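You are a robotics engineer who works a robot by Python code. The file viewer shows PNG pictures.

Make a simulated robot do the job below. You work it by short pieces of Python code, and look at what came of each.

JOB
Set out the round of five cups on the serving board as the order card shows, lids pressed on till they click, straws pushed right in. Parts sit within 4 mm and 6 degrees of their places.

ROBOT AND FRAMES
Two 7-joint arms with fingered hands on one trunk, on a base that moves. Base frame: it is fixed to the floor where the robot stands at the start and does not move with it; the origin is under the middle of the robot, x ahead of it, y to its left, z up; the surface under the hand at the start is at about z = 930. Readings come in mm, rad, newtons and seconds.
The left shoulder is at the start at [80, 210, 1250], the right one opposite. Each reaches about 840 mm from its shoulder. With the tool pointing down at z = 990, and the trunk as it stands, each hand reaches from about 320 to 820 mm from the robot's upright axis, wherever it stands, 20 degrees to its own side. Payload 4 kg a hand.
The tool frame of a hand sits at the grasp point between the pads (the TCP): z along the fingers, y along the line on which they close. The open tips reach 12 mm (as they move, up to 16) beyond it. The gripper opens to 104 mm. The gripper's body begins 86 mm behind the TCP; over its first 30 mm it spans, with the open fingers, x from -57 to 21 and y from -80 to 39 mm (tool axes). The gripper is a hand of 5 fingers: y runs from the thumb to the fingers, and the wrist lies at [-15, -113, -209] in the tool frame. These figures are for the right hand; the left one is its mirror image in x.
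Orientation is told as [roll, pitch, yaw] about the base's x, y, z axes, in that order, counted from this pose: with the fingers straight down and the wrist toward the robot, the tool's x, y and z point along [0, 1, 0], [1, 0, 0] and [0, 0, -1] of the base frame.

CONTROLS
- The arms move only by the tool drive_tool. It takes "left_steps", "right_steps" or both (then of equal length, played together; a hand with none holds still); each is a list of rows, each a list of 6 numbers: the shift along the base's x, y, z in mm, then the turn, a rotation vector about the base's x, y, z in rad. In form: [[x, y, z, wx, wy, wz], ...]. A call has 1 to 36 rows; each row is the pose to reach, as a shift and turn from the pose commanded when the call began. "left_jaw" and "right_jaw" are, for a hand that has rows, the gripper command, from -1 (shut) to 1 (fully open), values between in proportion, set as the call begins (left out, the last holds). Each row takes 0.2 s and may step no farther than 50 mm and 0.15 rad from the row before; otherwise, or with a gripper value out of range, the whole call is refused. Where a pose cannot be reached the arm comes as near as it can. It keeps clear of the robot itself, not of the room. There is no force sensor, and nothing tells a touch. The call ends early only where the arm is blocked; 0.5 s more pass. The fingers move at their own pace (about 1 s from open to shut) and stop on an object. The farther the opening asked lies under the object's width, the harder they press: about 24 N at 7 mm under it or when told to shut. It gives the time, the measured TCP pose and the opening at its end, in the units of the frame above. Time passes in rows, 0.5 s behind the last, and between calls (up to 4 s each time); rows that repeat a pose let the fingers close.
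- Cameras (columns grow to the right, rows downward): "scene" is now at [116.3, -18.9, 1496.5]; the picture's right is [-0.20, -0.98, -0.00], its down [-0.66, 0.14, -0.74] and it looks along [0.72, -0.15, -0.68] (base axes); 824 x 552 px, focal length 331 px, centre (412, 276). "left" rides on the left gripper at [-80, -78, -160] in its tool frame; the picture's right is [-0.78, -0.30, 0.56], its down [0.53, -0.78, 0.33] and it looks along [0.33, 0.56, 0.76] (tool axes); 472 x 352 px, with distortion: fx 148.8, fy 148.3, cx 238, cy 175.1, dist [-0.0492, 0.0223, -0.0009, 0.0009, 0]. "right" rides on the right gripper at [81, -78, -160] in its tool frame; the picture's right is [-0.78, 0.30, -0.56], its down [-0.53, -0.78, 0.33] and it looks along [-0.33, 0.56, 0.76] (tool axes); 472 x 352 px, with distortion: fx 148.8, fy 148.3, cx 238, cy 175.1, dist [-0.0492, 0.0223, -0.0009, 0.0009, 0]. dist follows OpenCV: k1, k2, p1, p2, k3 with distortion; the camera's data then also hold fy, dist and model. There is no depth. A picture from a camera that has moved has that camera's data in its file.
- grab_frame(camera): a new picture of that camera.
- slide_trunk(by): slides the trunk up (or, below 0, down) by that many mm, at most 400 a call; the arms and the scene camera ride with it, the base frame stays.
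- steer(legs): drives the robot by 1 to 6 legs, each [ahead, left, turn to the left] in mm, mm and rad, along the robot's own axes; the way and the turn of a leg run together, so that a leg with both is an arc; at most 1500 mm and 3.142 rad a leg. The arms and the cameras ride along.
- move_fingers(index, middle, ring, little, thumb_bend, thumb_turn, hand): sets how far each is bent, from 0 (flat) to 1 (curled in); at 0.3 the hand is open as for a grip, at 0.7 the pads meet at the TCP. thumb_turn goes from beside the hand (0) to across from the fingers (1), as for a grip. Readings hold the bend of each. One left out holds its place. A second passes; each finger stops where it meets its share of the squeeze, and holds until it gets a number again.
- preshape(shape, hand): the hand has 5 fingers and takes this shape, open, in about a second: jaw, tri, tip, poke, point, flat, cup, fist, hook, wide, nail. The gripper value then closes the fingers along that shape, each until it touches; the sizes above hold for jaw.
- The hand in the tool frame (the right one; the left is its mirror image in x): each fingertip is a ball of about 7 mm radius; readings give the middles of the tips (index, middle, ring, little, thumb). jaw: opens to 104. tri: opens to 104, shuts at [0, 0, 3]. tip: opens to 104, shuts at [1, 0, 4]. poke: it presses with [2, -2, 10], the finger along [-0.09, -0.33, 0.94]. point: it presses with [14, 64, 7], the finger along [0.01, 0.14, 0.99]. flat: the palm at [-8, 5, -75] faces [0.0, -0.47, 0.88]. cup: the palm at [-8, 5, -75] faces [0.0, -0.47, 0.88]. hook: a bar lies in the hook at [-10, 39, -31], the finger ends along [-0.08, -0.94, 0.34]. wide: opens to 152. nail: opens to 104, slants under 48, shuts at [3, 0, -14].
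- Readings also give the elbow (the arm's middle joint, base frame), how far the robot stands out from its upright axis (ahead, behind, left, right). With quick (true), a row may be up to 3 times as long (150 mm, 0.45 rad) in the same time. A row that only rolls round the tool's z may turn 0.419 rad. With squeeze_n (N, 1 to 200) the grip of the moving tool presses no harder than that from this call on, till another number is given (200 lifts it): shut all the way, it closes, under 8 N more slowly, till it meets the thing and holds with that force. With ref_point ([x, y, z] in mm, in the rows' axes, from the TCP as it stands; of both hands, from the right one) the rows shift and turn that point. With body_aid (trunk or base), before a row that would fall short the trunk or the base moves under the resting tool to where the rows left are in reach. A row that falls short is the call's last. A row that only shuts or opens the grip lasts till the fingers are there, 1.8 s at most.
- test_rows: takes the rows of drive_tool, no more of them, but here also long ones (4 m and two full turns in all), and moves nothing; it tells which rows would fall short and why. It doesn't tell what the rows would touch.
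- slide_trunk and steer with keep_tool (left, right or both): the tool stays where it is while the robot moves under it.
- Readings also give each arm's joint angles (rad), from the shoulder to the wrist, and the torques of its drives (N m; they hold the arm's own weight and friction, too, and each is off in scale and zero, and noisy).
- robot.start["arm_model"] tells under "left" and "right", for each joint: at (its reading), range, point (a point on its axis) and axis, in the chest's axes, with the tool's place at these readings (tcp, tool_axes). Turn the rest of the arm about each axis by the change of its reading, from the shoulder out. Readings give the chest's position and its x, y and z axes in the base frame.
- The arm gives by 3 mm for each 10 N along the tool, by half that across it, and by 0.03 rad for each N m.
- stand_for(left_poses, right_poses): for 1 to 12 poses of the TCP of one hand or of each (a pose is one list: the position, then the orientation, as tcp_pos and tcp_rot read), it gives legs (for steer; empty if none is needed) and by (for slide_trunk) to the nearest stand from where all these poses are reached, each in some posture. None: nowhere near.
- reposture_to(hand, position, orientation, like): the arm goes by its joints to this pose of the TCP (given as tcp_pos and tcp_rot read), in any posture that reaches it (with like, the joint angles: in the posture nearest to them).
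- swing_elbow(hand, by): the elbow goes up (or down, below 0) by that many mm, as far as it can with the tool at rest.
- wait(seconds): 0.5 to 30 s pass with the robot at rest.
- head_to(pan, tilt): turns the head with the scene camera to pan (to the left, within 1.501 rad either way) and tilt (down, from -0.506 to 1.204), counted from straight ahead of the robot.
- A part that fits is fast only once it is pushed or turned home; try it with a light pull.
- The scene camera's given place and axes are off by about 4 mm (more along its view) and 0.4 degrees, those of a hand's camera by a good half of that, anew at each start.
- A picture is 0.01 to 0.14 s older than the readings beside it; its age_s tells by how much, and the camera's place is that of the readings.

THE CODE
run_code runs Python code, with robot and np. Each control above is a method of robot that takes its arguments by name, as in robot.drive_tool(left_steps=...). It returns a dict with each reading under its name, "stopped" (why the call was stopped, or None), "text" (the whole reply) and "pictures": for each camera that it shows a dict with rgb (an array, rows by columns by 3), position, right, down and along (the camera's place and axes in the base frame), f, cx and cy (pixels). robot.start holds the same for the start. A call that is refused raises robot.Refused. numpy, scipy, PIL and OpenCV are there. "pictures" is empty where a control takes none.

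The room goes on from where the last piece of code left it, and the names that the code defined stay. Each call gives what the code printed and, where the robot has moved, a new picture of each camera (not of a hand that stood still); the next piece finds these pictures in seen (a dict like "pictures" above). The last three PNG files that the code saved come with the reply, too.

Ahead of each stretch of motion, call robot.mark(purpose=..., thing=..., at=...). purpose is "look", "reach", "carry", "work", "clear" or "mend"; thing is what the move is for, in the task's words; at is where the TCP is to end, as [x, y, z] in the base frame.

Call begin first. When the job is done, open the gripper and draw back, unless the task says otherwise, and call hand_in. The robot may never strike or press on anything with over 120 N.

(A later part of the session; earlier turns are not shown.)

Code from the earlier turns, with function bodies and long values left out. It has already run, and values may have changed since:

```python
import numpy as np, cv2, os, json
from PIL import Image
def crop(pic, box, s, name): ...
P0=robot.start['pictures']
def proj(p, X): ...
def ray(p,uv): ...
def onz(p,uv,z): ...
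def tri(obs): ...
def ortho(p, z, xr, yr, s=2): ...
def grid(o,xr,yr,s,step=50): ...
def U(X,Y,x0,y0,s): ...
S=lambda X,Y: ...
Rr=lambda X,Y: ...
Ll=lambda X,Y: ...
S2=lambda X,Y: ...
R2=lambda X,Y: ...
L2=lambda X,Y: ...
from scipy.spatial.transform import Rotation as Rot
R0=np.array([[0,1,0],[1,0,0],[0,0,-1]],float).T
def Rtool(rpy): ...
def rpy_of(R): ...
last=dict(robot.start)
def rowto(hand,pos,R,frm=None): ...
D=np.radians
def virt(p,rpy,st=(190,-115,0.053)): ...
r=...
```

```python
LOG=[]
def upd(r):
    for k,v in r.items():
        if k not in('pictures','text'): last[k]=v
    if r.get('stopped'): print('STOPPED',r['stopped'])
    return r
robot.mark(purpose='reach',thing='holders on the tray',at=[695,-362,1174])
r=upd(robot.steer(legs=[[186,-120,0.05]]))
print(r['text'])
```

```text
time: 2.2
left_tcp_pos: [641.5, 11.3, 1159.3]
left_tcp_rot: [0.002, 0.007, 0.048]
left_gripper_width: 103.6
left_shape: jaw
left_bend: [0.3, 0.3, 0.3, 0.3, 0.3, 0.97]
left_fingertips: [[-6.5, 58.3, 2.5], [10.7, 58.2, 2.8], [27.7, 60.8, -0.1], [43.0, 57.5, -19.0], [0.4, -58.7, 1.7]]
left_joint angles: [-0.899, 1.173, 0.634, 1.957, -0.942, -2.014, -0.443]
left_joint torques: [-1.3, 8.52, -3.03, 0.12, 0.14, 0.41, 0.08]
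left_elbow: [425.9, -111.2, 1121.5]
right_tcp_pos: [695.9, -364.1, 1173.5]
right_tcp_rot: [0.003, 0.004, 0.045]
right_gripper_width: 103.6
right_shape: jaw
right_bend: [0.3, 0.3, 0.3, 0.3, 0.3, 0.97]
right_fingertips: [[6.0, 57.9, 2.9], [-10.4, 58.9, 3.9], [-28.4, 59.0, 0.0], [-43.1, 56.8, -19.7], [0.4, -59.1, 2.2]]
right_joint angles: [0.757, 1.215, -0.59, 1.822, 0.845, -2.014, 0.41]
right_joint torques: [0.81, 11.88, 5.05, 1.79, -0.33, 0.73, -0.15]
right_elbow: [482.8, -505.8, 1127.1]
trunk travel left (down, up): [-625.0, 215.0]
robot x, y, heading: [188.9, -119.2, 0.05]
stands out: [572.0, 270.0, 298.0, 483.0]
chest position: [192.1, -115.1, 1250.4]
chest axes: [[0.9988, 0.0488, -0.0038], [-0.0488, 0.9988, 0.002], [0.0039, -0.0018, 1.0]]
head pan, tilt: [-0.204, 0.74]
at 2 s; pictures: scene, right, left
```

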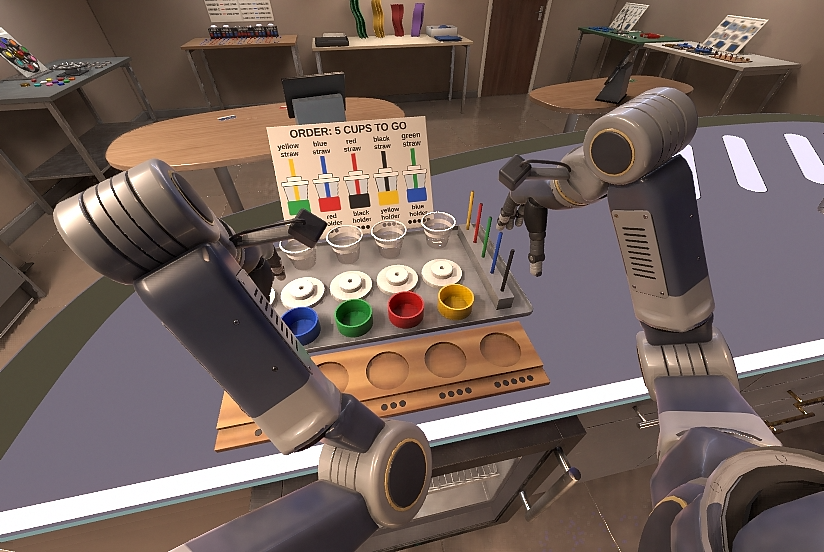

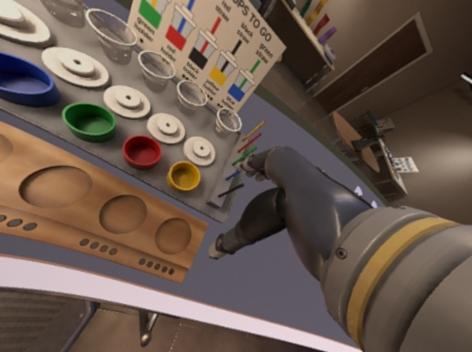

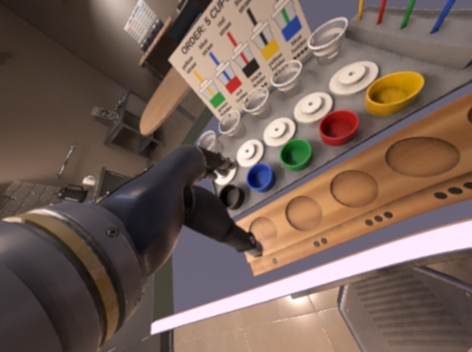

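```python
P1=dict(seen)
for c,p in P1.items(): 
    with np.printoptions(precision=4): print(c, {k:v for k,v in p.items() if k!='rgb'})
a=robot.grab_frame(camera='scene'); print(a.keys(), a['text'])
b=a['pictures']['scene']; print(np.abs(b['rgb'].astype(float)-P1['scene']['rgb']).mean(), b['position'])
crop(P1['scene'],(260,170,560,430),4,'a.png')
crop(P1['right'],(0,0,300,300),4,'b.png')
crop(P1['left'],(172,0,472,290),4,'c.png')
```

```text
scene {'position': array([ 306.6, -127.8, 1496.3]), 'right': array([-0.155 , -0.9879, -0.0012]), 'down': array([-0.6694,  0.1059, -0.7354]), 'along': array([ 0.7266, -0.1132, -0.6777]), 'f': 330.9, 'cx': 412.0, 'cy': 276.0, 'age_s': 0.085}
right {'position': array([ 615.9, -287.2, 1334.1]), 'right': array([ 0.3353, -0.7636,  0.5518]), 'down': array([-0.7526, -0.5694, -0.3306]), 'along': array([ 0.5667, -0.3044, -0.7656]), 'f': 148.8, 'cx': 238.0, 'cy': 175.1, 'fy': 148.3, 'dist': array([-0.0492,  0.0223, -0.0009,  0.0009,  0.    ]), 'model': 'radial', 'age_s': 0.09}
left {'position': array([ 568.4,  -74.3, 1321.1]), 'right': array([-0.2621, -0.7869, -0.5587]), 'down': array([-0.8021,  0.4995, -0.3273]), 'along': array([ 0.5365,  0.3623, -0.7622]), 'f': 148.8, 'cx': 238.0, 'cy': 175.1, 'fy': 148.3, 'dist': array([-0.0492,  0.0223, -0.0009,  0.0009,  0.    ]), 'model': 'radial', 'age_s': 0.09}
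dict_keys(['stopped', 'text', 'taken', 'pictures']) taken
0.8661670125697669 [ 306.6 -127.8 1496.3]
at 2 s; pictures: a.png, b.png, c.png
```

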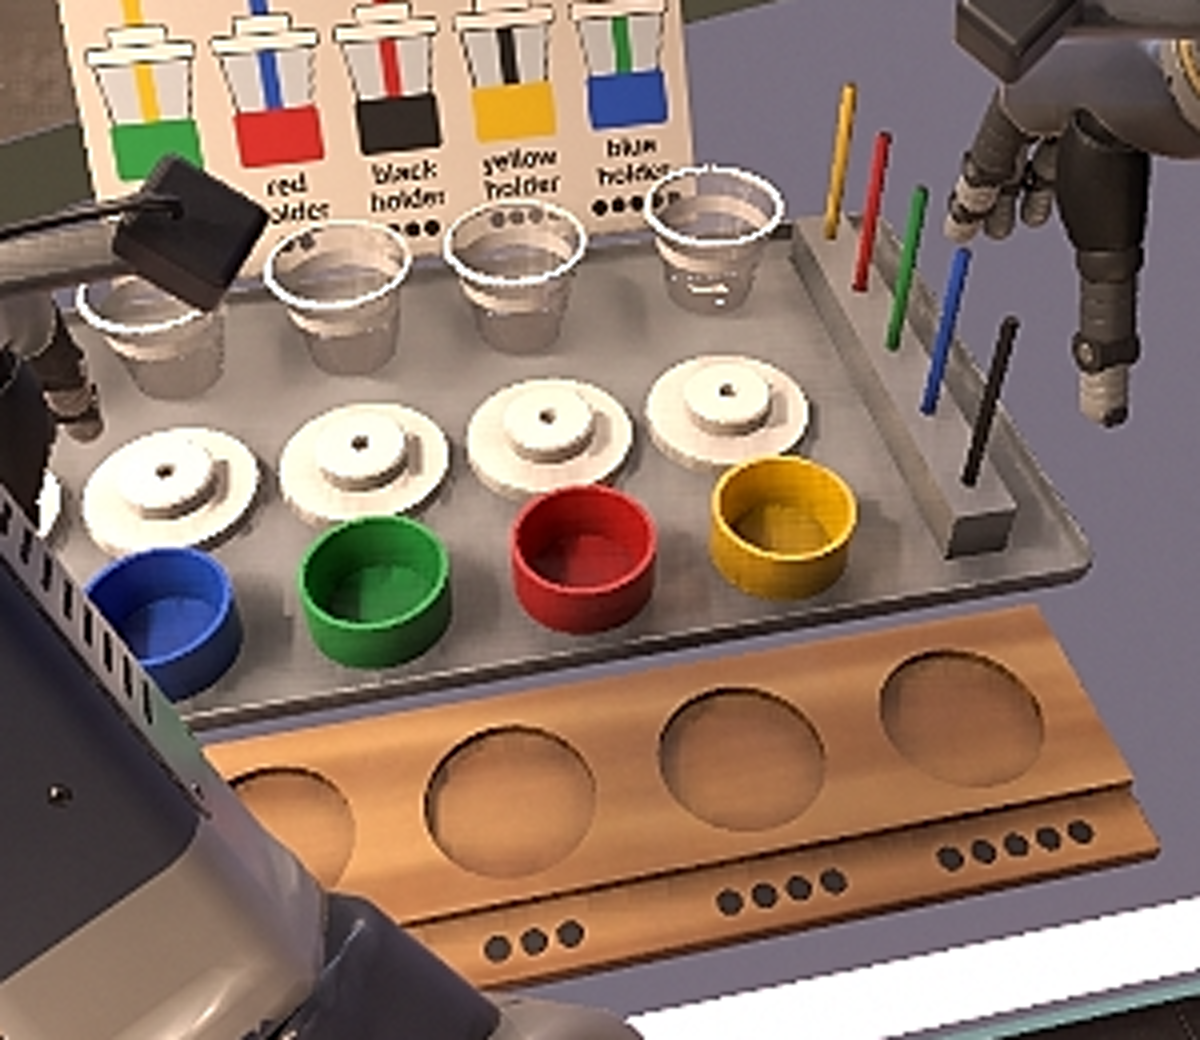

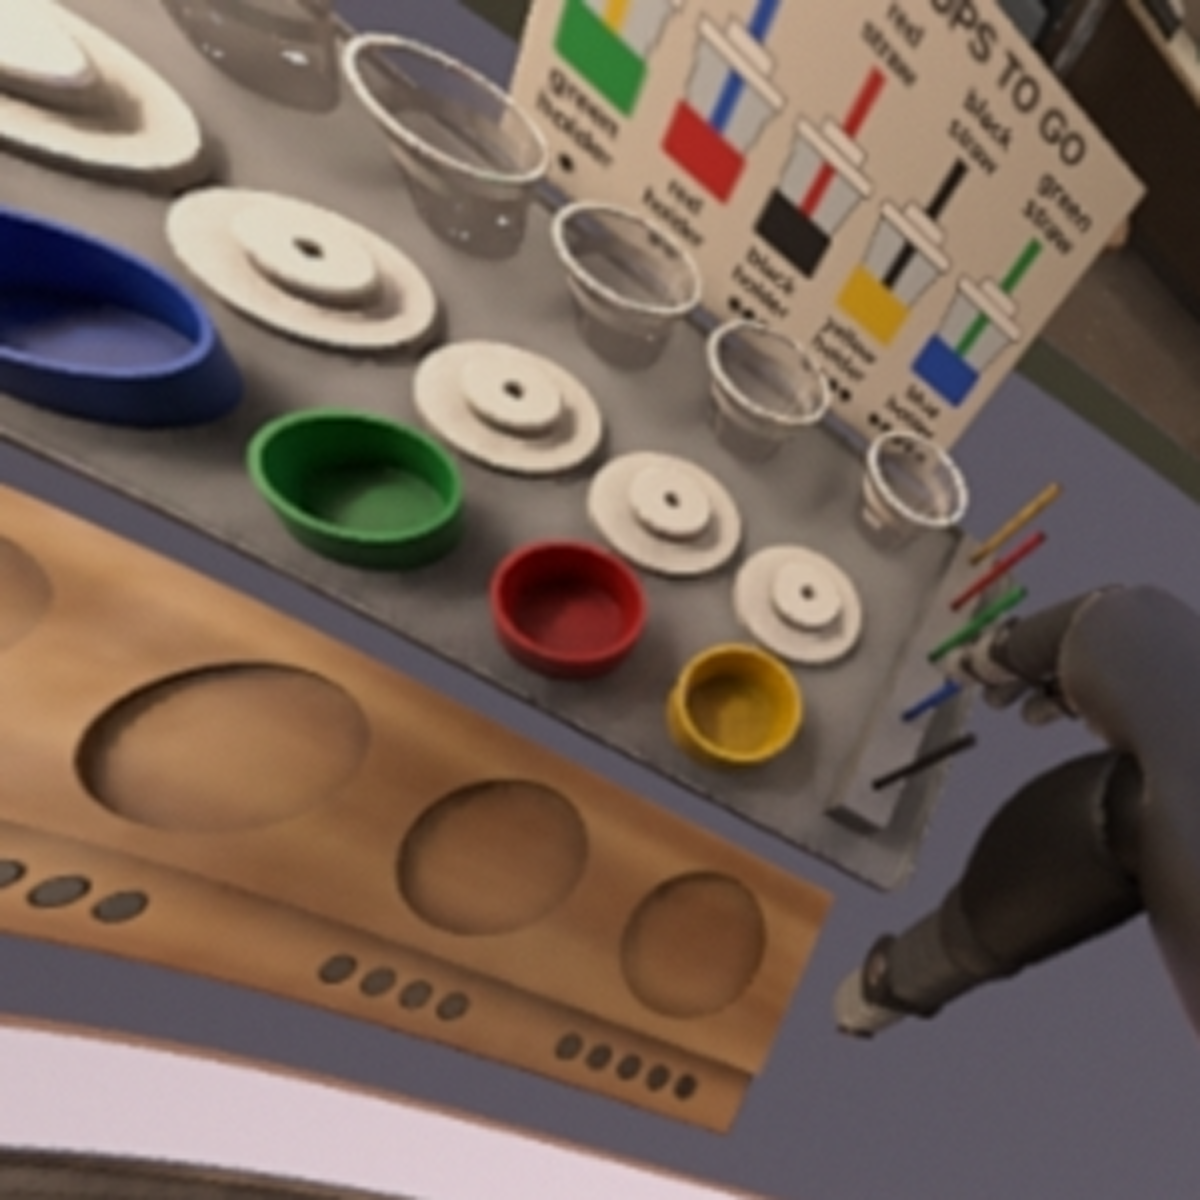

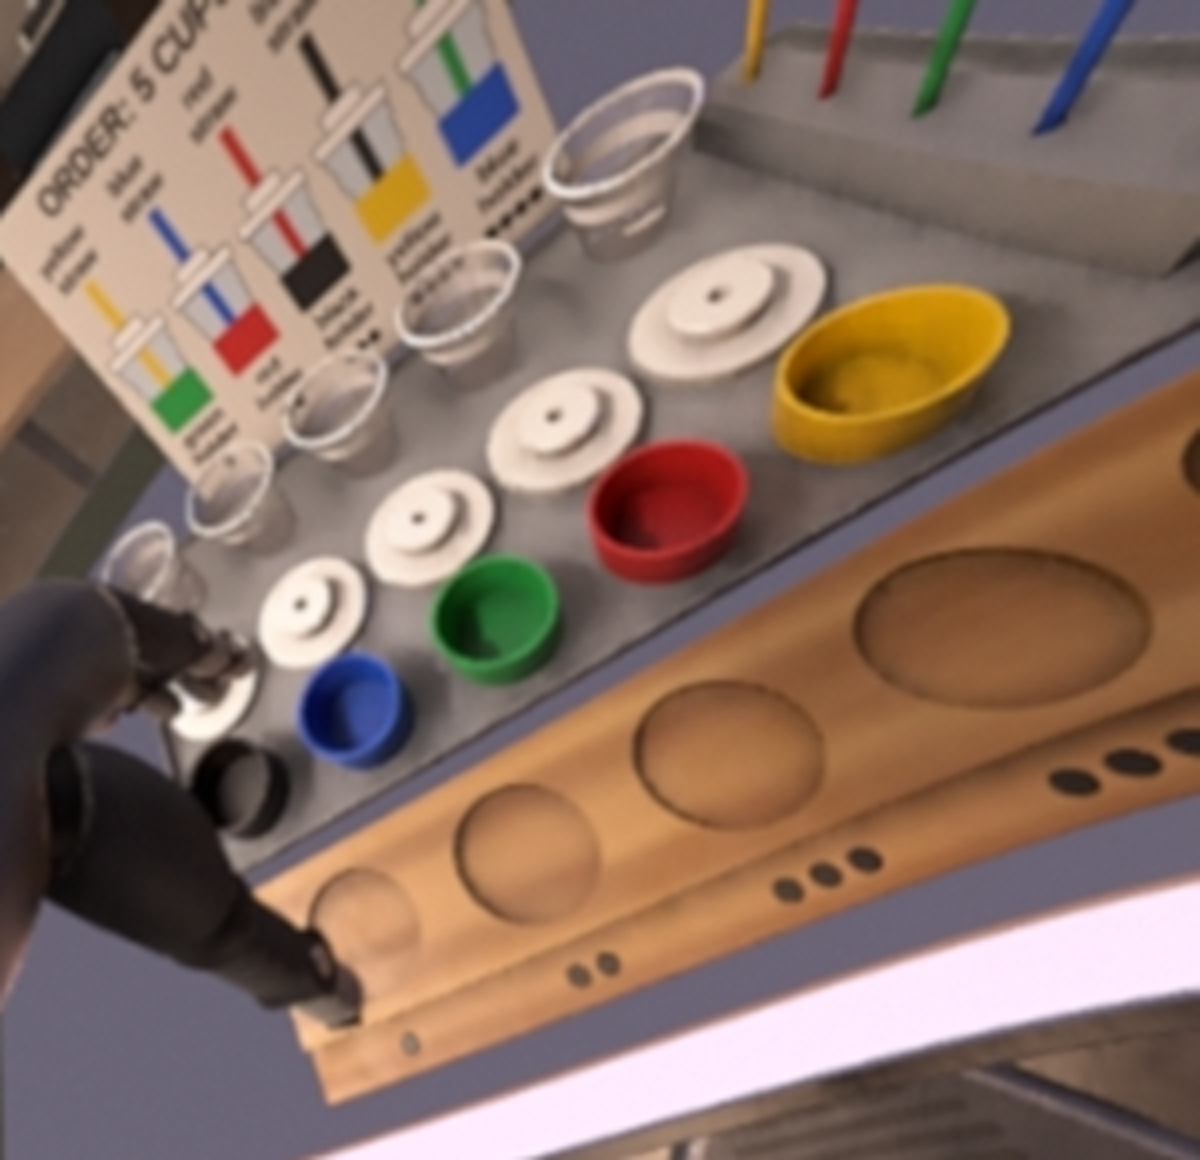

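```python
def camR(p): 
    M=np.stack([p['right'],p['down'],p['along']],1); u,_,vt=np.linalg.svd(M); return u@vt
for rd,P in ((robot.start,P0),(last,P1)):
    for h in ('left','right'):
        R=Rtool(rd[h+'_tcp_rot']); t=np.array(rd[h+'_tcp_pos'])
        with np.printoptions(precision=4): print(h,R.T@(P[h]['position']-t), Rot.from_matrix(R.T@camR(P[h])).as_rotvec())
def blob(p,uv,rad,dark=True):
    g=p['rgb'].astype(float)[...,0]*0.6+p['rgb'].astype(float)[...,1]*0.4
    uv=np.array(uv,float)
    for it in range(4):
        x0=int(round(uv[0])); y0=int(round(uv[1])); n=int(np.ceil(rad))+2
        ys,xs=np.mgrid[y0-n:y0+n+1,x0-n:x0+n+1]
        ok=(xs>=0)&(ys>=0)&(xs<g.shape[1])&(ys<g.shape[0]); 
        v=g[ys.clip(0,g.shape[0]-1),xs.clip(0,g.shape[1]-1)]
        d=np.hypot(xs-uv[0],ys-uv[1]); m=(d<=rad)&ok
        hi=np.percentile(v[(d<=rad+1)&ok],85); lo=v[m].min()
        w=np.clip((hi-v)-0.3*(hi-lo),0,None)*m
        uv=np.array([(w*xs).sum(),(w*ys).sum()])/w.sum()
    return uv
VIEWS={'s0':('scene',P0['scene']),'r0':('right',P0['right']),'l0':('left',P0['left']),'s1':('scene',P1['scene']),'r1':('right',P1['right']),'l1':('left',P1['left'])}
OBS=[]
def addobs(v,off,d,rad):
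    for n,(X,Y) in d.items():
        uv=U(X,Y,*off)
        u2=blob(VIEWS[v][1],uv,rad) if rad else uv
        if np.linalg.norm(u2-uv)>0.9: print('moved',v,n,u2-uv); u2=uv
        OBS.append((v,n,u2,0.2 if rad else 0.5))
addobs('s0',(260,80,4),dict(L1=(125,657),L2=(295,630),L3=(457,605),L4=(610,582),L5=(759,560)),2.2)
addobs('s0',(260,80,4),dict(d1a=(232,1021),d2a=(433,981),d2b=(461,975),d3a=(621,943),d3b=(650,938),d3c=(678,932),d4a=(802,907),d4b=(829,902),d4c=(855,896),d4d=(881,891),d5a=(971,873),d5b=(997,868),d5c=(1022,863),d5d=(1048,858),d5e=(1073,853)),3.2)
addobs('r0',(0,0,4),dict(L1=(483,134),L2=(634,256),L3=(760,351),L4=(868,435),L5=(963,507)),2.6)
addobs('r0',(0,0,4),dict(d1a=(149,425)),7)
addobs('r0',(0,0,4),dict(d2a=(402,555),d2b=(433,571)),4.2)
addobs('r0',(0,0,4),dict(d3a=(587,651),d3b=(612,664),d3c=(636,677),d4a=(739,732),d4b=(760,743),d4c=(781,753),d4d=(801,764)),3)
addobs('r0',(0,0,4),dict(d5a=(868,798),d5b=(886,808),d5c=(903,816),d5d=(920,825),d5e=(937,833)),2.4)
addobs('l0',(170,0,4),dict(L1=(224,504),L2=(313,426),L3=(408,338),L4=(517,238),L5=(645,121)),2.6)
addobs('l0',(170,0,4),dict(d1a=(425,717),d2a=(560,625),d2b=(582,610),d3a=(715,518),d3b=(742,500),d3c=(769,482)),3.4)
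addobs('l0',(170,0,4),dict(d4a=(907,389),d4b=(943,366),d4c=(981,341),d4d=(1022,315)),5)
addobs('s1',(260,170,4),dict(L2=(165,471),L3=(360,444),L4=(546,417),L5=(727,391)),3)
addobs('s1',(260,170,4),dict(d3a=(497,948),d3b=(534,941),d3c=(570,934),d4a=(730,902),d4b=(765,895),d4c=(799,888),d4d=(833,881),d5a=(950,858),d5b=(984,851),d5c=(1016,845),d5d=(1048,838),d5e=(1080,832)),4.2)
addobs('r1',(0,0,4),dict(L2=(309,248),L3=(513,389),L4=(671,499),L5=(807,593)),4)
addobs('r1',(0,0,4),dict(d3b=(59,891),d3c=(120,906)),8)
addobs('r1',(0,0,4),dict(d4a=(338,969),d4b=(378,982),d4c=(416,994),d4d=(452,1006)),5)
addobs('r1',(0,0,4),dict(d5a=(569,1047),d5b=(599,1057),d5c=(629,1067),d5d=(658,1077),d5e=(685,1086)),3.8)
addobs('l1',(172,0,4),dict(L2=(301,604),L3=(418,519),L4=(554,416),L5=(716,295)),3.2)
addobs('l1',(172,0,4),dict(d1a=(410,1044),d2a=(579,975),d2b=(609,963)),3.8)
addobs('l1',(172,0,4),dict(d3a=(789,890),d3b=(826,875),d3c=(866,859)),5)
addobs('l1',(172,0,4),dict(d4a=(1074,782),d4b=(1133,763)),7.5)
addobs('s0',(260,80,4),dict(ctl=(142,101),ctr=(680,61)),0)
addobs('r0',(0,0,4),dict(ctr=(1203,187)),0); addobs('l0',(170,0,4),dict(ctl=(28,131)),0); addobs('r1',(0,0,4),dict(ctr=(1147,188)),0)
from scipy.optimize import least_squares
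CAL={c:np.zeros(6) for c in('scene','left','right')}
def adj(p,d):
    q=dict(p); R=camR(p); R2=R@Rot.from_rotvec(d[3:]).as_matrix()
    q['position']=p['position']+R@d[:3]; q['right'],q['down'],q['along']=R2.T
    return q
def BA(verbose=True, pp=None):
    names=sorted({o[1] for o in OBS}); vs=list(VIEWS); cams=['scene','left','right']
    X0=np.array([tri([(VIEWS[o[0]][1],o[2]) for o in OBS if o[1]==n])[0] for n in names])
    byv={v:[o for o in OBS if o[0]==v] for v in vs}
    idx={v:[names.index(o[1]) for o in byv[v]] for v in vs}
    uv={v:np.array([o[2] for o in byv[v]]) for v in vs}; sg={v:np.array([o[3] for o in byv[v]]) for v in vs}
    sc=np.array([1,1,1,1e-3,1e-3,1e-3])
    pri={'scene':np.array([3,3,5,5,5,5.]),'left':np.array([1.8,1.8,3,3,3,3.]),'right':np.array([1.8,1.8,3,3,3,3.])}
    dots=[i for i,n in enumerate(names) if n[0]=='d']; lids=[i for i,n in enumerate(names) if n[0]=='L']
    def un(x): return x[:18].reshape(3,6),x[18:18+6*len(vs)].reshape(-1,6),x[18+6*len(vs):-2].reshape(-1,3),x[-2:]
    def f(x,det=False):
        C,V,X,off=un(x); res=[]
        for i,v in enumerate(vs):
            c,p=VIEWS[v]; q=adj(p,(C[cams.index(c)]+V[i])*sc)
            e=(proj(q,X[idx[v]])+off-uv[v]); 
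            if det: print(v,'rms',np.round(np.sqrt((e**2).mean()),2),'V',np.round(V[i],1))
            res.append((e/sg[v][:,None]).ravel())
            res.append(V[i]/np.array([.6,.6,.6,2,2,2]))
        for i,c in enumerate(cams): res.append(C[i]/pri[c])
        res.append((X[dots,2]-X[dots,2].mean())/0.1); res.append((X[lids,2]-X[lids,2].mean())/0.1); res.append(off/0.5)
        return np.concatenate(res)
    x0=np.concatenate([np.zeros(18+6*len(vs)),X0.ravel(),[0,0]])
    s=least_squares(f,x0,loss='soft_l1',f_scale=2.)
    C,V,X,off=un(s.x); f(s.x,verbose)
    cov=np.linalg.inv(s.jac.T@s.jac); sd=un(np.sqrt(np.diag(cov)))
    print('cost',s.cost,len(s.fun),'off',np.round(off,2).tolist())
    for i,c in enumerate(cams): print(c,C[i],sd[0][i])
    if verbose:
        for n,x,e in zip(names,X,sd[2]): print(n,x,e)
    return dict(zip(cams,C*sc)),dict(zip(vs,V*sc)),dict(zip(names,X)),off
C_,V_,X_,off_=BA()
```

```text
left [ -79.6797  -77.0202 -160.206 ] [-0.6725 -0.6732 -2.5074]
right [  82.7528  -76.9356 -158.5989] [-0.6772  0.6725  2.5069]
left [ -81.6713  -78.2537 -161.4198] [-0.6764 -0.6753 -2.5036]
right [  80.9015  -77.1015 -160.0509] [-0.6706  0.6709  2.5056]
s0 rms 0.1 V [-0.  -0.1  0.5 -1.1 -0.1  0.1]
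r0 rms 0.1 V [ 0.4 -0.1 -0.4  0.1  0.1  0.7]
l0 rms 0.05 V [ 0.2  0.3  0.1 -0.1  0.8  1.5]
s1 rms 0.06 V [ 0.  -0.1 -0.5  0.2  0.2 -0.2]
r1 rms 0.11 V [-0.2 -0.   0.5  0.5  0.7 -0.5]
l1 rms 0.07 V [-0.2 -0.  -0.   0.5 -1.  -1. ]
cost 23.44856770329639 282 off [-0.64, -0.07]
scene [ 0.1 -3.5  0.4 -6.9  0.4 -0.5] [1.7 1.9 2.3 2.6 2.4 2.2]
left [ 0.5  4.2  2.6  0.8 -0.5  1.1] [1.4 1.9 2.1 2.1 2.1 2. ]
right [ 2.1 -0.6  0.6  1.4  1.9  0.5] [1.8 1.4 2.1 2.2 2.  2.1]
L1 [876.7 152.7 957.4] [2.8 2.4 2.5]
L2 [883.   41.  957.4] [2.7 2.3 2.5]
L3 [889.  -71.  957.4] [2.6 2.2 2.5]
L4 [ 894.7 -182.8  957.4] [2.6 2.2 2.5]
L5 [ 900.6 -295.1  957.4] [2.7 2.4 2.5]
ctl [1234.9  102.5 1198.4] [17.6  3.2  4.5]
ctr [1256.6 -314.9 1199.2] [11.4  3.2  3.4]
d1a [566.7  85.6 942.3] [2.1 2.  2.3]
d2a [572.  -18.3 942.3] [2.1 1.9 2.3]
d2b [572.8 -34.2 942.3] [2.1 1.9 2.3]
d3a [ 577.2 -122.1  942.3] [2.1 1.9 2.3]
d3b [ 578.  -138.1  942.3] [2.1 1.9 2.3]
d3c [ 578.8 -154.2  942.3] [2.1 1.9 2.3]
d4a [ 582.4 -226.2  942.3] [2.1 2.  2.3]
d4b [ 583.3 -242.2  942.3] [2.1 2.  2.3]
d4c [ 584.1 -258.2  942.3] [2.1 2.  2.3]
d4d [ 585.  -274.3  942.3] [2.1 2.  2.3]
d5a [ 587.7 -330.5  942.3] [2.1 2.1 2.3]
d5b [ 588.5 -346.5  942.3] [2.1 2.2 2.3]
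d5c [ 589.4 -362.5  942.3] [2.1 2.2 2.3]
d5d [ 590.2 -378.6  942.3] [2.1 2.2 2.3]
d5e [ 591.  -394.6  942.3] [2.1 2.3 2.3]
at 2 s; pictures: none, as the robot has not moved
```

```python
cams=['scene','left','right']
sc=np.array([1,1,1,1e-3,1e-3,1e-3])
DOT={}
for k in range(1,6):
    for j in range(k): DOT['d%d%s'%(k,'abcde'[j])]=(k-3,j-(k-1)/2)
def BA(verbose=True,vs_=(.6,2),sig=0.5):
    names=sorted({o[1] for o in OBS if o[1] not in DOT}); vs=list(VIEWS)
    X0=np.array([tri([(VIEWS[o[0]][1],o[2]) for o in OBS if o[1]==n])[0] for n in names])
    alln=names+list(DOT); dk=np.array(list(DOT.values()))
    byv={v:[o for o in OBS if o[0]==v] for v in vs}
    idx={v:[alln.index(o[1]) for o in byv[v]] for v in vs}
    uv={v:np.array([o[2] for o in byv[v]]) for v in vs}; sg={v:np.array([o[3] for o in byv[v]])*sig for v in vs}
    pri={'scene':np.array([3,3,5,5,5,5.]),'left':np.array([1.8,1.8,3,3,3,3.]),'right':np.array([1.8,1.8,3,3,3,3.])}
    lids=[i for i,n in enumerate(names) if n[0]=='L']
    def un(x): return x[:18].reshape(3,6),x[18:18+6*len(vs)].reshape(-1,6),x[18+6*len(vs):-12].reshape(-1,3),x[-12:-6].reshape(3,2),x[-6:]
    def dots(B):
        s=dk[:,0]*B[4]+dk[:,1]*B[5]; a=B[3]*1e-3
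        return np.stack([B[0]+s*np.sin(a),B[1]-s*np.cos(a),np.full(len(s),B[2])],1)
    def f(x,det=False):
        C,V,X,off,B=un(x); res=[]; XA=np.vstack([X,dots(B)])
        for i,v in enumerate(vs):
            c,p=VIEWS[v]; q=adj(p,(C[cams.index(c)]+V[i])*sc)
            e=(proj(q,XA[idx[v]])+off[cams.index(c)]-uv[v]); 
            if det: print(v,len(e),'rms',np.round(np.sqrt((e**2).mean()),2),'V',np.round(V[i],1))
            res.append((e/sg[v][:,None]).ravel())
            res.append(V[i]/np.array([vs_[0]]*3+[vs_[1]]*3))
        for i,c in enumerate(cams): res.append(C[i]/pri[c])
        res.append((X[lids,2]-X[lids,2].mean())/0.1); res.append(((off+0.3)/0.4).ravel()); res.append([(B[4]-112)/0.05])
        return np.concatenate(res)
    x0=np.concatenate([np.zeros(18+6*len(vs)),X0.ravel(),np.zeros(6),[578,-138,942,52,112,16]])
    s=least_squares(f,x0,loss='soft_l1',f_scale=2.)
    C,V,X,off,B=un(s.x); f(s.x,verbose)
    cov=np.linalg.inv(s.jac.T@s.jac); sd=un(np.sqrt(np.diag(cov)))
    print('cost',round(s.cost,1),'evid',round(s.cost+0.5*np.linalg.slogdet(s.jac.T@s.jac)[1]+3*len(vs)*np.log(vs_[0]*vs_[1]),1),len(s.fun),'off',np.round(off,2).tolist(),'B',B,sd[4])
    for i,c in enumerate(cams): print(c,C[i],sd[0][i])
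    if verbose:
        for n,x,e in zip(names,X,sd[2]): print(n,x,e)
    return dict(zip(cams,C*sc)),dict(zip(vs,V*sc)),dict(zip(alln,np.vstack([X,dots(B)]))),dict(zip(cams,off)),B
for vs_ in [(0.05,0.1),(0.3,0.7),(0.6,1.5),(1,2.5),(0.05,1.5),(0.6,0.1)]:
    print(vs_); C_,V_,X_,off_,B_=BA(False,vs_)
```

```text
(0.05, 0.1)
cost 135.4 evid 205.3 272 off [[-0.58, -0.23], [-0.35, -1.0], [-0.13, -0.39]] B [ 577.9 -136.5  942.5   47.9  112.    16. ] [1.6 1.4 1.8 0.9 0.  0. ]
scene [ 0.6 -5.   0.7 -9.6 -2.1  2.2] [1.4 1.6 1.9 1.3 1.1 0.8]
left [ 1.1  2.9  3.3  2.9 -2.8  5.2] [1.3 1.5 1.9 0.8 1.2 0.8]
right [ 1.4 -0.7 -0.2  3.9  3.4  3.2] [1.5 1.4 1.9 0.9 1.  1. ]
(0.3, 0.7)
cost 78.4 evid 163.4 272 off [[-0.67, -0.32], [-0.39, -0.33], [-0.12, -0.15]] B [ 578.1 -136.5  942.3   49.   112.    16. ] [1.9 1.5 1.8 1.5 0.  0. ]
scene [ 0.2 -4.   0.8 -7.8 -2.   1.3] [1.5 1.7 2.  1.9 1.6 1.3]
left [ 0.4  4.4  3.4  1.4 -1.7  2.6] [1.3 1.7 2.  1.5 1.4 1.4]
right [ 2.  -0.8  0.4  2.8  1.6  2.5] [1.7 1.4 2.  1.6 1.3 1.5]
(0.6, 1.5)
cost 67.5 evid 163.0 272 off [[-0.69, -0.42], [-0.37, -0.29], [-0.14, 0.03]] B [ 578.  -136.4  942.5   50.   112.    16. ] [2.  1.6 1.8 1.8 0.  0. ]
scene [ 0.2 -3.8  0.7 -6.9 -2.3  0.6] [1.6 1.8 2.1 2.4 1.9 1.7]
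left [ 0.4  4.6  3.3  1.  -1.6  1.6] [1.4 1.8 2.  1.9 1.7 1.8]
right [ 2.1 -0.7  0.3  2.4  0.9  1.7] [1.7 1.4 2.  2.  1.6 1.8]
(1, 2.5)
cost 63.3 evid 167.4 272 off [[-0.7, -0.47], [-0.36, -0.28], [-0.16, 0.1]] B [ 578.  -136.5  942.6   50.1  112.    16. ] [2.  1.6 1.9 2.1 0.  0. ]
scene [ 0.3 -3.7  0.6 -6.2 -2.1  0.4] [1.7 1.9 2.2 2.9 2.4 2.1]
left [ 0.4  4.3  3.1  0.9 -1.4  1.2] [1.4 1.9 2.1 2.2 2.  2.1]
right [ 2.  -0.5  0.2  1.9  0.6  1.3] [1.7 1.4 2.  2.3 1.9 2.1]
(0.05, 1.5)
cost 90.0 evid 179.1 272 off [[-0.55, 0.02], [-0.35, -0.11], [-0.27, -0.27]] B [ 579.7 -136.4  942.3   47.9  112.    16. ] [1.9 1.4 1.8 1.5 0.1 0. ]
scene [ 0.4 -3.9  1.4 -6.6 -2.   2.5] [1.5 1.7 2.  1.9 1.8 1.5]
left [-0.   4.   3.9  2.3 -2.1  2.5] [1.3 1.6 2.  1.5 1.6 1.6]
right [ 1.5 -1.3  0.8  4.4  3.7  4. ] [1.6 1.4 2.  1.7 1.4 1.6]
(0.6, 0.1)
cost 77.6 evid 163.8 272 off [[-0.72, -0.45], [-0.42, -0.45], [-0.01, -0.16]] B [ 577.4 -136.4  942.3   48.8  112.    16. ] [1.9 1.6 1.9 1.7 0.  0. ]
scene [-0.1 -4.2  0.5 -8.5 -1.7  1.3] [1.6 1.8 2.1 2.  1.6 1.3]
left [ 0.7  4.3  3.1  1.1 -1.8  3.3] [1.4 1.8 2.  1.7 1.4 1.5]
right [ 2.3 -0.6  0.3  2.   0.5  2.3] [1.7 1.4 2.  1.8 1.3 1.5]
at 2 s; pictures: none, as the robot has not moved
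```

```python
C_,V_,X_,off_,B_=BA(True,(0.45,1.0))
def calp(c,p,v=None):
    q=adj(p,C_[c]+(V_[v] if v in V_ else 0)); q['cx']=p['cx']+off_[c][0]; q['cy']=p['cy']+off_[c][1]; q['cam']=c; return q
def CV(v): return calp(VIEWS[v][0],VIEWS[v][1],v)
def circ(c,r,n=72,axis=None):
    a=np.linspace(0,2*np.pi,n,endpoint=False); 
    P=np.stack([r*np.cos(a),r*np.sin(a),0*a],1)
    if axis is not None:
        ax=np.array(axis,float); ax/=np.linalg.norm(ax); v=np.cross([0,0,1],ax); 
        P=P@Rot.from_rotvec(v/ (np.linalg.norm(v)+1e-12)*np.arccos(ax[2])).as_matrix().T
    return P+np.array(c,float)
def show(p,curves,box=None,s=4,name='a.png',pts=None,gam=1.0,dot=False):
    H,W=p['rgb'].shape[:2]
    if box is None: box=(0,0,W,H)
    x0,y0,x1,y1=[int(b) for b in box]; x0=max(x0,0);y0=max(y0,0);x1=min(x1,W);y1=min(y1,H)
    o=cv2.resize(np.ascontiguousarray(p['rgb'][y0:y1,x0:x1]),None,fx=s,fy=s,interpolation=cv2.INTER_CUBIC)
    if gam!=1: o=(255*(o/255.)**gam).astype(np.uint8)
    for cv in curves:
        col=(0,255,255)
        if isinstance(cv,tuple): cv,col=cv
        uv=(proj(p,cv)-[x0,y0]+0.5)*s-0.5
        if dot or len(uv)<=1:
            for u in uv: cv2.circle(o,(int(u[0]*16),int(u[1]*16)),16 if len(uv)>1 else 32,col,-1,cv2.LINE_AA,4)
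        else: cv2.polylines(o,[(uv*16).astype(np.int32)],len(uv)>8,col,1,cv2.LINE_AA,4)
    if pts is not None:
        for u in (np.array(pts)-[x0,y0]+0.5)*s-0.5: cv2.circle(o,(int(u[0]*16),int(u[1]*16)),20,(255,0,255),-1,cv2.LINE_AA,4)
    if name: Image.fromarray(o).save(name)
    return o
from scipy.ndimage import map_coordinates
def samp(im,uv):
    return np.stack([map_coordinates(im[...,k].astype(float),[uv[...,1],uv[...,0]],order=1,mode='nearest') for k in range(3)],-1)
def fitcirc_pts(sets,x0,fix={}):
    # sets: list of (pic, uv array); circle cx,cy,z,r
    free=[i for i in range(4) if i not in fix]
    def full(x):
        y=np.array(x0,float); y[free]=x
        for k,v in fix.items(): y[k]=v
        return y
    def f(x):
        y=full(x); res=[]
        for p,uv in sets:
            if len(uv)==0: continue
            Q=onz(p,uv,y[2]); d=Q[:,:2]-y[:2]; n=d/np.linalg.norm(d,axis=1,keepdims=True)
            Pn=np.c_[y[:2]+n*y[3],np.full(len(n),y[2])]; t=np.c_[-n[:,1],n[:,0],0*n[:,0]]
            a=proj(p,Pn); tt=proj(p,Pn+0.1*t)-a; tt/=np.linalg.norm(tt,axis=1,keepdims=True)
            res.append((uv-a)[:,0]*tt[:,1]-(uv-a)[:,1]*tt[:,0])
        return np.concatenate(res)
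    s=least_squares(f,np.array(x0,float)[free],loss='cauchy',f_scale=0.3)
    return full(s.x),np.median(np.abs(s.fun)),len(s.fun)
def edgepts(p,P,w=2.0,mode='edge',th=8,mask=None):
    uv=proj(p,P); t=np.roll(uv,-1,0)-np.roll(uv,1,0); t/=np.linalg.norm(t,axis=1,keepdims=True); n=np.c_[t[:,1],-t[:,0]]
    if ((uv-uv.mean(0))*n).sum()<0: n=-n
    o=np.arange(-w,w+1e-6,0.1); G=uv[:,None]+o[None,:,None]*n[:,None]
    im=p['rgb']
    if mode in('edge','dark_in','bright_in'):
        d=sum(samp(im,G+0.6*n[:,None]+k*t[:,None])-samp(im,G-0.6*n[:,None]+k*t[:,None]) for k in(-.6,0,.6))/3
        sco=np.linalg.norm(d,axis=-1) if mode=='edge' else d.mean(-1)*(1.7 if mode=='dark_in' else -1.7)
    else:
        d=sum(samp(im,G+k*t[:,None])*2-samp(im,G+1.3*n[:,None]+k*t[:,None])-samp(im,G-1.3*n[:,None]+k*t[:,None]) for k in(-.6,0,.6))/6
        sco=d.mean(-1)*1.7
    from scipy.ndimage import gaussian_filter1d
    sco=gaussian_filter1d(sco,3,axis=1,mode='nearest')
    j=sco.argmax(1); ok=(sco.max(1)>th)&(j>0)&(j<len(o)-1)
    H,W=im.shape[:2]; E=G[np.arange(len(j)),j]; ok&=(E[:,0]>2)&(E[:,0]<W-3)&(E[:,1]>2)&(E[:,1]<H-3)
    if mask is not None: ok&=mask
    return E[ok]
def fitcirc(pics,x0,fix={},mode='edge',th=8,ws=(3,2,1.2),side=None):
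    x=np.array(x0,float)
    for w in ws:
        sets=[]
        for p in pics:
            P=circ(x[:3],x[3]); m=None
            if side:
                d=p['position'][:2]-x[:2]; d/=np.linalg.norm(d); cs=(P[:,:2]-x[:2])@d/x[3]
                m=(cs>side[0])&(cs<side[1])
            sets.append((p,edgepts(p,P,w,mode,th,m)))
        x,e,n=fitcirc_pts(sets,x,fix)
    return x,round(e,2),n
xr=(550,1100);yr=(-470,230)
Image.fromarray(grid(ortho(CV('s1'),950,xr,yr,2),xr,yr,2)).save('a.png')
Image.fromarray(grid(ortho(CV('r1'),950,xr,yr,2),xr,yr,2)).save('b.png')
Image.fromarray(grid(ortho(CV('l1'),950,xr,yr,2),xr,yr,2)).save('c.png')
```

```text
s0 22 rms 0.1 V [-0.1 -0.1  0.5 -0.6  0.  -0.2]
r0 21 rms 0.11 V [ 0.8 -0.2 -0.5 -0.2 -0.3  0.3]
l0 16 rms 0.05 V [0.3 0.3 0.2 0.  0.7 1.1]
s1 16 rms 0.06 V [ 0.1  0.  -0.5  0.4 -0.1  0.2]
r1 16 rms 0.12 V [-0.6  0.2  0.5  0.5  0.4 -0.1]
l1 12 rms 0.08 V [-0.3 -0.1 -0.1  0.1 -0.9 -0.8]
cost 71.5 evid 161.8 272 off [[-0.69, -0.38], [-0.39, -0.31], [-0.12, -0.05]] B [ 578.  -136.4  942.4   49.6  112.    16. ] [1.9 1.6 1.8 1.7 0.  0. ]
scene [ 0.2 -3.9  0.7 -7.4 -2.2  0.9] [1.5 1.8 2.1 2.2 1.7 1.4]
left [ 0.4  4.6  3.3  1.2 -1.7  2.1] [1.3 1.8 2.  1.7 1.6 1.6]
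right [ 2.1 -0.7  0.3  2.6  1.1  2. ] [1.7 1.4 2.  1.8 1.4 1.6]
L1 [876.6 154.6 957.8] [2.2 1.7 2. ]
L2 [882.7  42.9 957.8] [2.1 1.7 2. ]
L3 [888.3 -69.1 957.8] [2.1 1.7 2. ]
L4 [ 893.7 -180.8  957.8] [2.1 1.7 2. ]
L5 [ 899.3 -292.7  957.8] [2.1 1.7 2. ]
ctl [1233.3  104.  1199.1] [9.6 2.2 3. ]
ctr [1255.8 -312.9 1198.6] [6.8 2.3 2.6]
at 2 s; pictures: a.png, b.png, c.png
```

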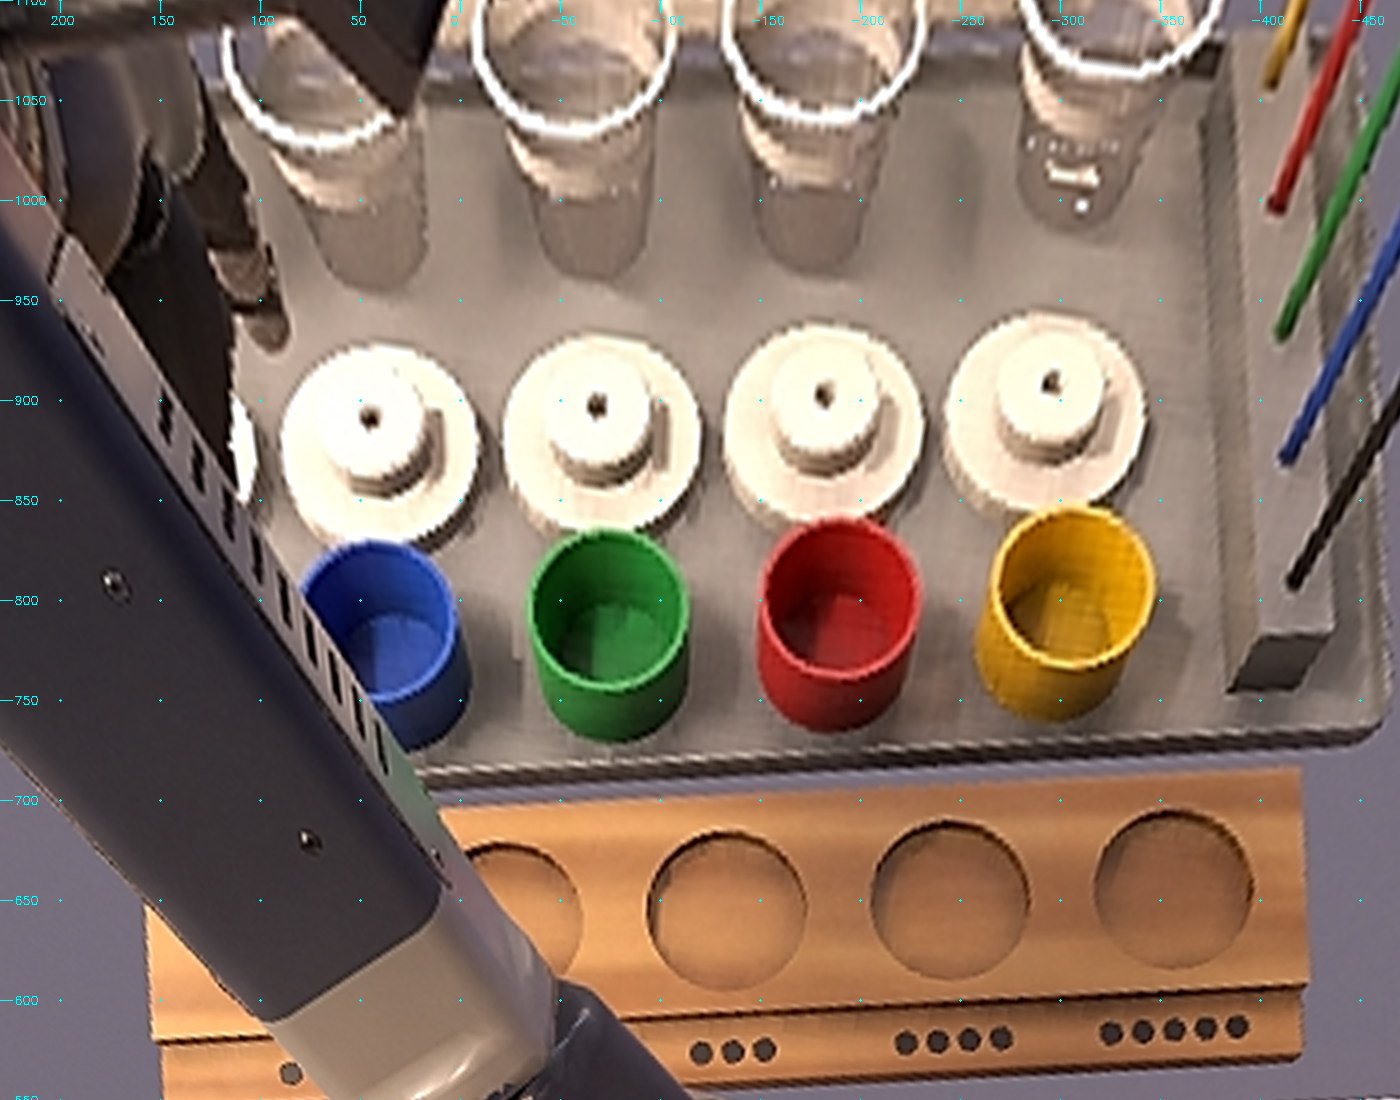

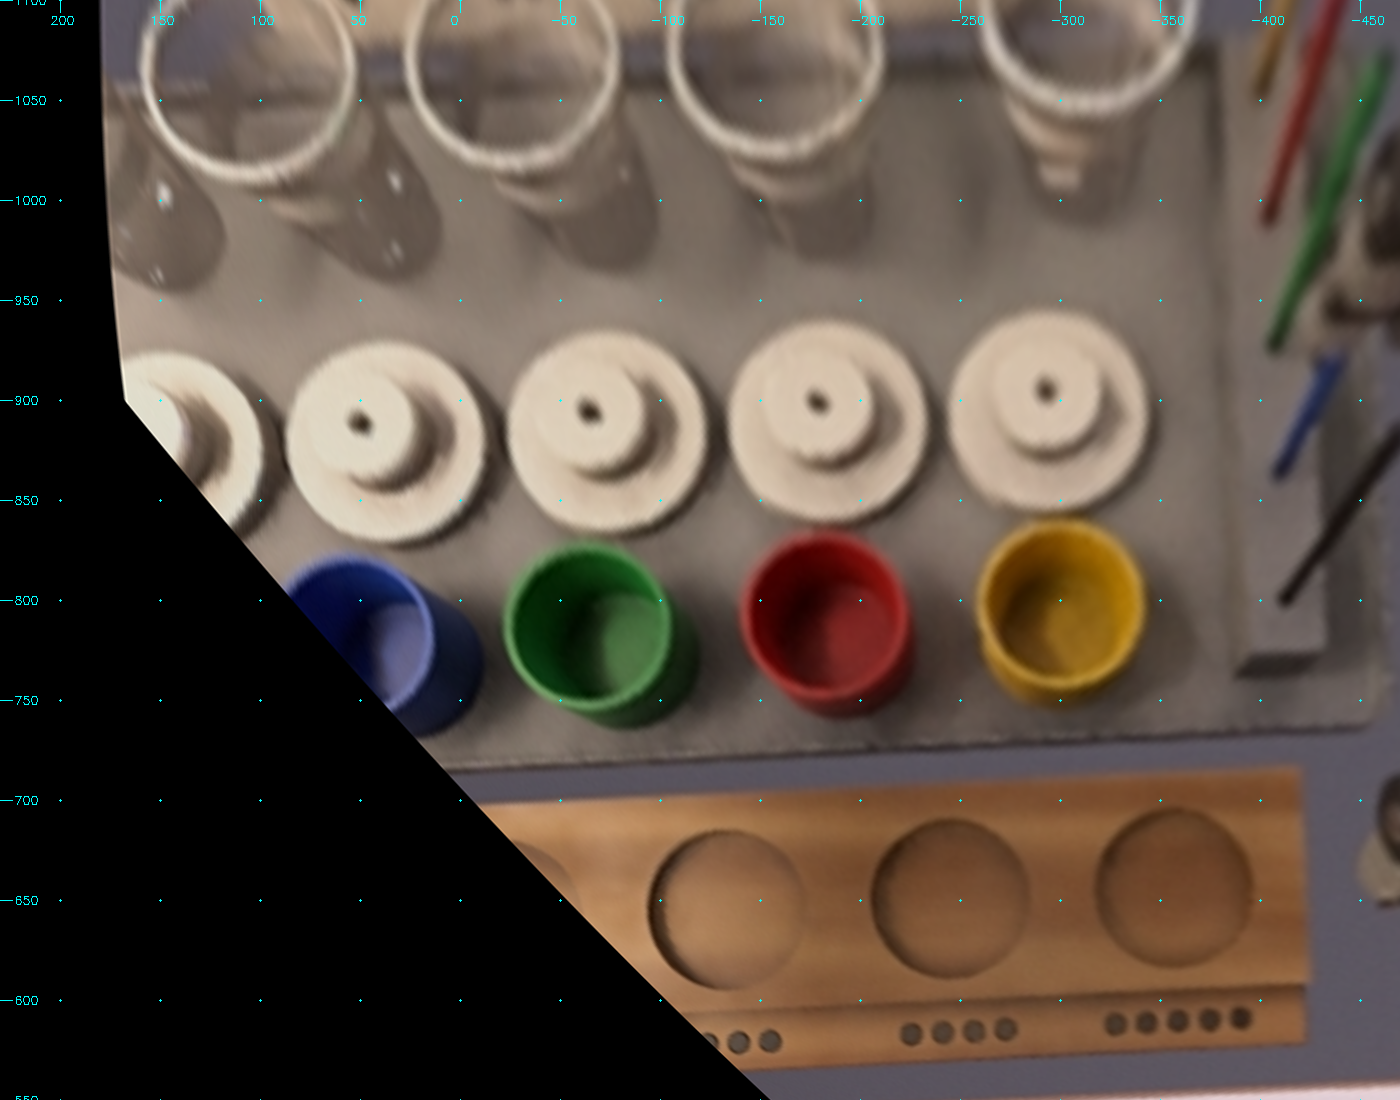

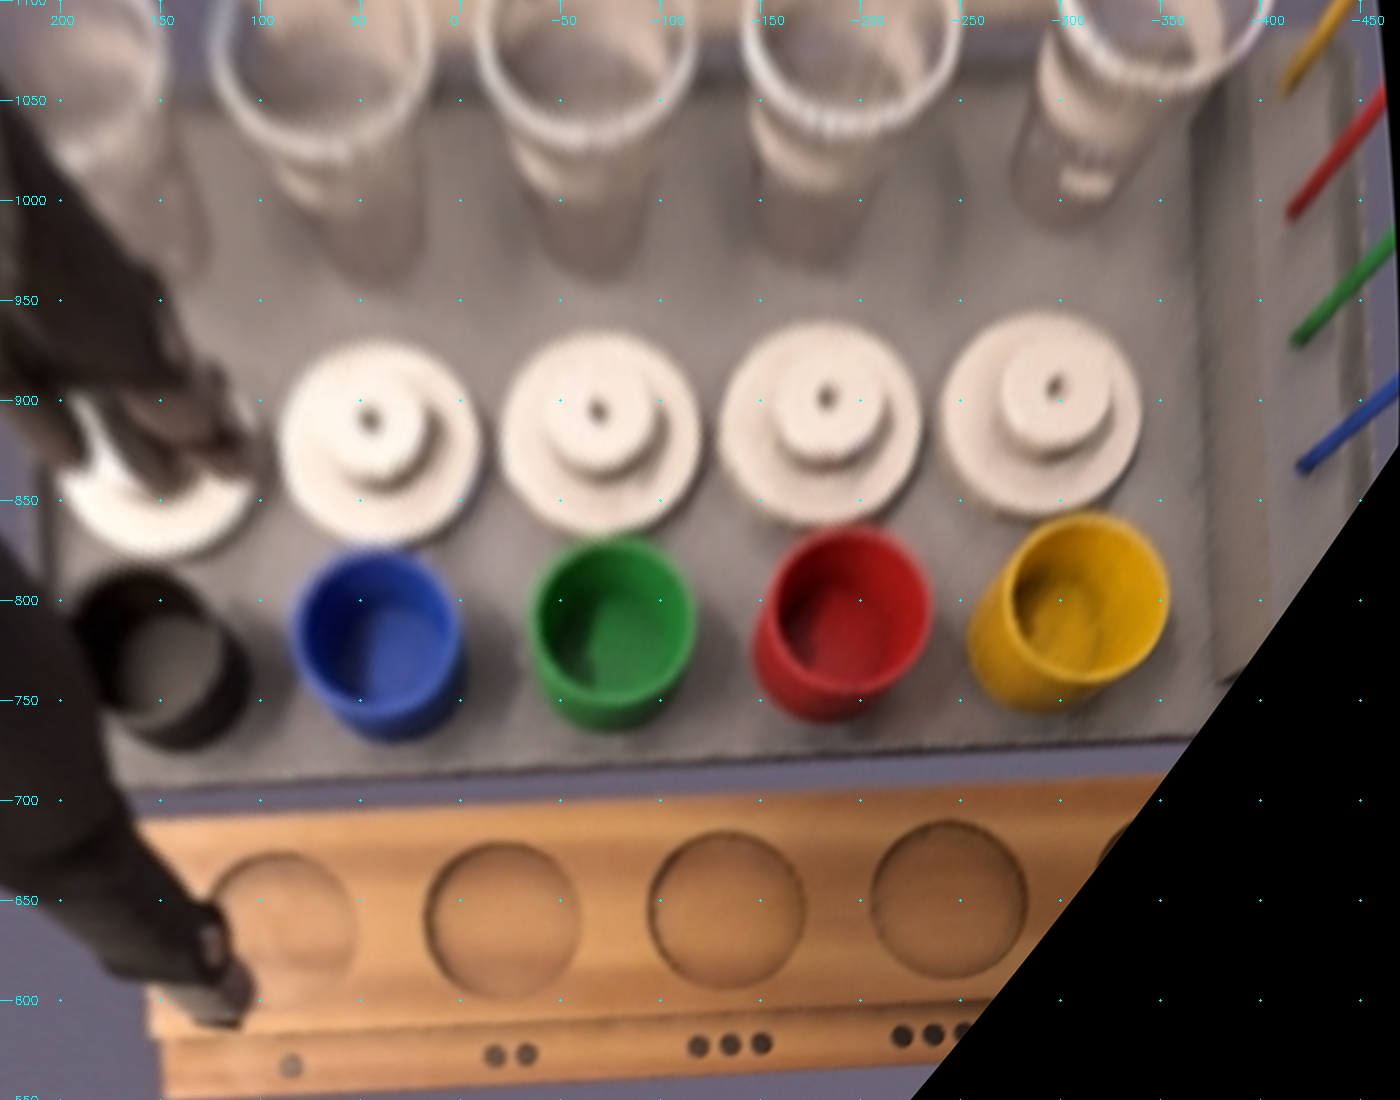

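```python
ALL=[CV(v) for v in VIEWS]; s0,r0,l0,s1,r1,l1=ALL
a=0.0496; ex=np.array([np.cos(a),np.sin(a),0]); ey=np.array([-np.sin(a),np.cos(a),0])
PK={}
for k in range(1,6):
    c=np.array([644,-133,950])-ey*(k-3)*112
    x,e,n=fitcirc([s0,r0,l0,s1,r1,l1],[*c,39.5],mode='dark_in',th=10,ws=(1.5,1.2)); PK[k]=x; print('pocket',k,x,e,n)
HO={}
for nme,c in zip(['black','blue','green','red','yellow'],[(763,148),(769,36),(774,-76),(780,-187),(785,-299)]):
    x,e,n=fitcirc([s0,r0,l0,s1,r1,l1],[*c,972,38],side=(-1,0.1),th=20); HO[nme]=x
    xb,e2,n2=fitcirc([s0,r0,l0,s1,r1,l1],[*x[:2],935,x[3]],fix={0:x[0],1:x[1],3:x[3]},side=(0.3,1),th=20)
    print(nme,x,e,n,'bottom',xb,e2,n2)
LI={}
for k in range(1,6):
    x,e,n=fitcirc([s0,r0,l0,s1,r1,l1],[*X_['L%d'%k][:2],944,48],side=(-1,0.1),th=20,mode='bright_in'); LI[k]=x
    xb,e2,n2=fitcirc([s0,r0,l0,s1,r1,l1],[*x[:2],935,x[3]],fix={0:x[0],1:x[1],3:x[3]},side=(0.3,1),th=20,mode='bright_in')
    xk,e3,n3=fitcirc([s0,r0,l0,s1,r1,l1],[*x[:2],958,25],th=8,mode='bright_in',ws=(1.5,1))
    print('lid',k,x,e,n,'bottom',xb,e2,n2,'knob',xk,e3,n3)
CU={}
for k,c in zip(range(1,6),[(985,156),(991,45),(997,-66),(1003,-178),(1021,-306)]):
    x,e,n=fitcirc([s0,r0,l0,s1,r1,l1],[*c,1014,42],th=10,mode='ridge',ws=(4,3,2,1.2)); CU[k]=x; print('cup',k,x,e,n)
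cv=[circ(x[:3],x[3]) for d in (PK,HO,LI,CU) for x in d.values()]
show(s1,cv,(260,170,560,430),4,'a.png',dot=True); show(r1,cv,(0,0,300,300),4,'b.png',dot=True); show(l1,cv,(172,0,472,290),4,'c.png',dot=True);
```

```text
pocket 1 [634.3  90.9 949.   40.2] 0.19 246
pocket 2 [639.6 -21.1 949.2  40.1] 0.1 308
pocket 3 [ 645.2 -133.2  948.9   40.2] 0.1 387
pocket 4 [ 650.6 -245.   948.8   40.1] 0.1 420
pocket 5 [ 655.9 -357.   949.    40.2] 0.1 322
black [766.1 146.5 971.7  36.2] 0.19 124 bottom [766.1 146.5 935.7  36.2] 0.2 109
blue [772.8  36.  971.8  35. ] 0.19 194 bottom [772.8  36.  931.1  35. ] 0.2 146
green [777.6 -75.8 971.3  35.3] 0.11 222 bottom [777.6 -75.8 930.8  35.3] 0.3 157
red [ 782.9 -187.9  971.    35.6] 0.17 214 bottom [ 782.9 -187.9  931.5   35.6] 0.29 153
yellow [ 788.4 -301.9  970.    37. ] 0.19 203 bottom [ 788.4 -301.9  933.3   37. ] 0.3 118
lid 1 [877.9 154.8 944.5  50. ] 0.1 111 bottom [877.9 154.8 943.8  50. ] 0.19 116 knob [876.6 155.7 955.3  25.4] 0.24 163
lid 2 [883.2  42.3 944.6  49.9] 0.1 228 bottom [883.2  42.3 943.6  49.9] 0.11 152 knob [881.7  42.8 956.4  25.4] 0.16 234
lid 3 [888.2 -69.9 944.7  49.9] 0.1 231 bottom [888.2 -69.9 943.9  49.9] 0.12 155 knob [887.9 -69.2 955.6  25.5] 0.11 260
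lid 4 [ 893.3 -182.   944.7   50. ] 0.1 229 bottom [ 893.3 -182.   944.3   50. ] 0.2 159 knob [ 892.3 -180.9  957.2   25.9] 0.17 311
lid 5 [ 898.6 -293.9  944.8   49.8] 0.1 230 bottom [ 898.6 -293.9  944.    49.8] 0.2 159 knob [ 898.3 -293.   956.6   26. ] 0.19 328
cup 1 [ 993.2  160.2 1006.5   43.4] 0.11 258
cup 2 [ 999.7   48.2 1006.2   43.8] 0.2 372
cup 3 [1005.2  -63.9 1006.1   43.8] 0.11 402
cup 4 [1010.1 -176.2 1006.2   43.8] 0.1 417
cup 5 [1029.2 -309.7 1006.1   43.7] 0.1 392
at 2 s; pictures: a.png, b.png, c.png
```

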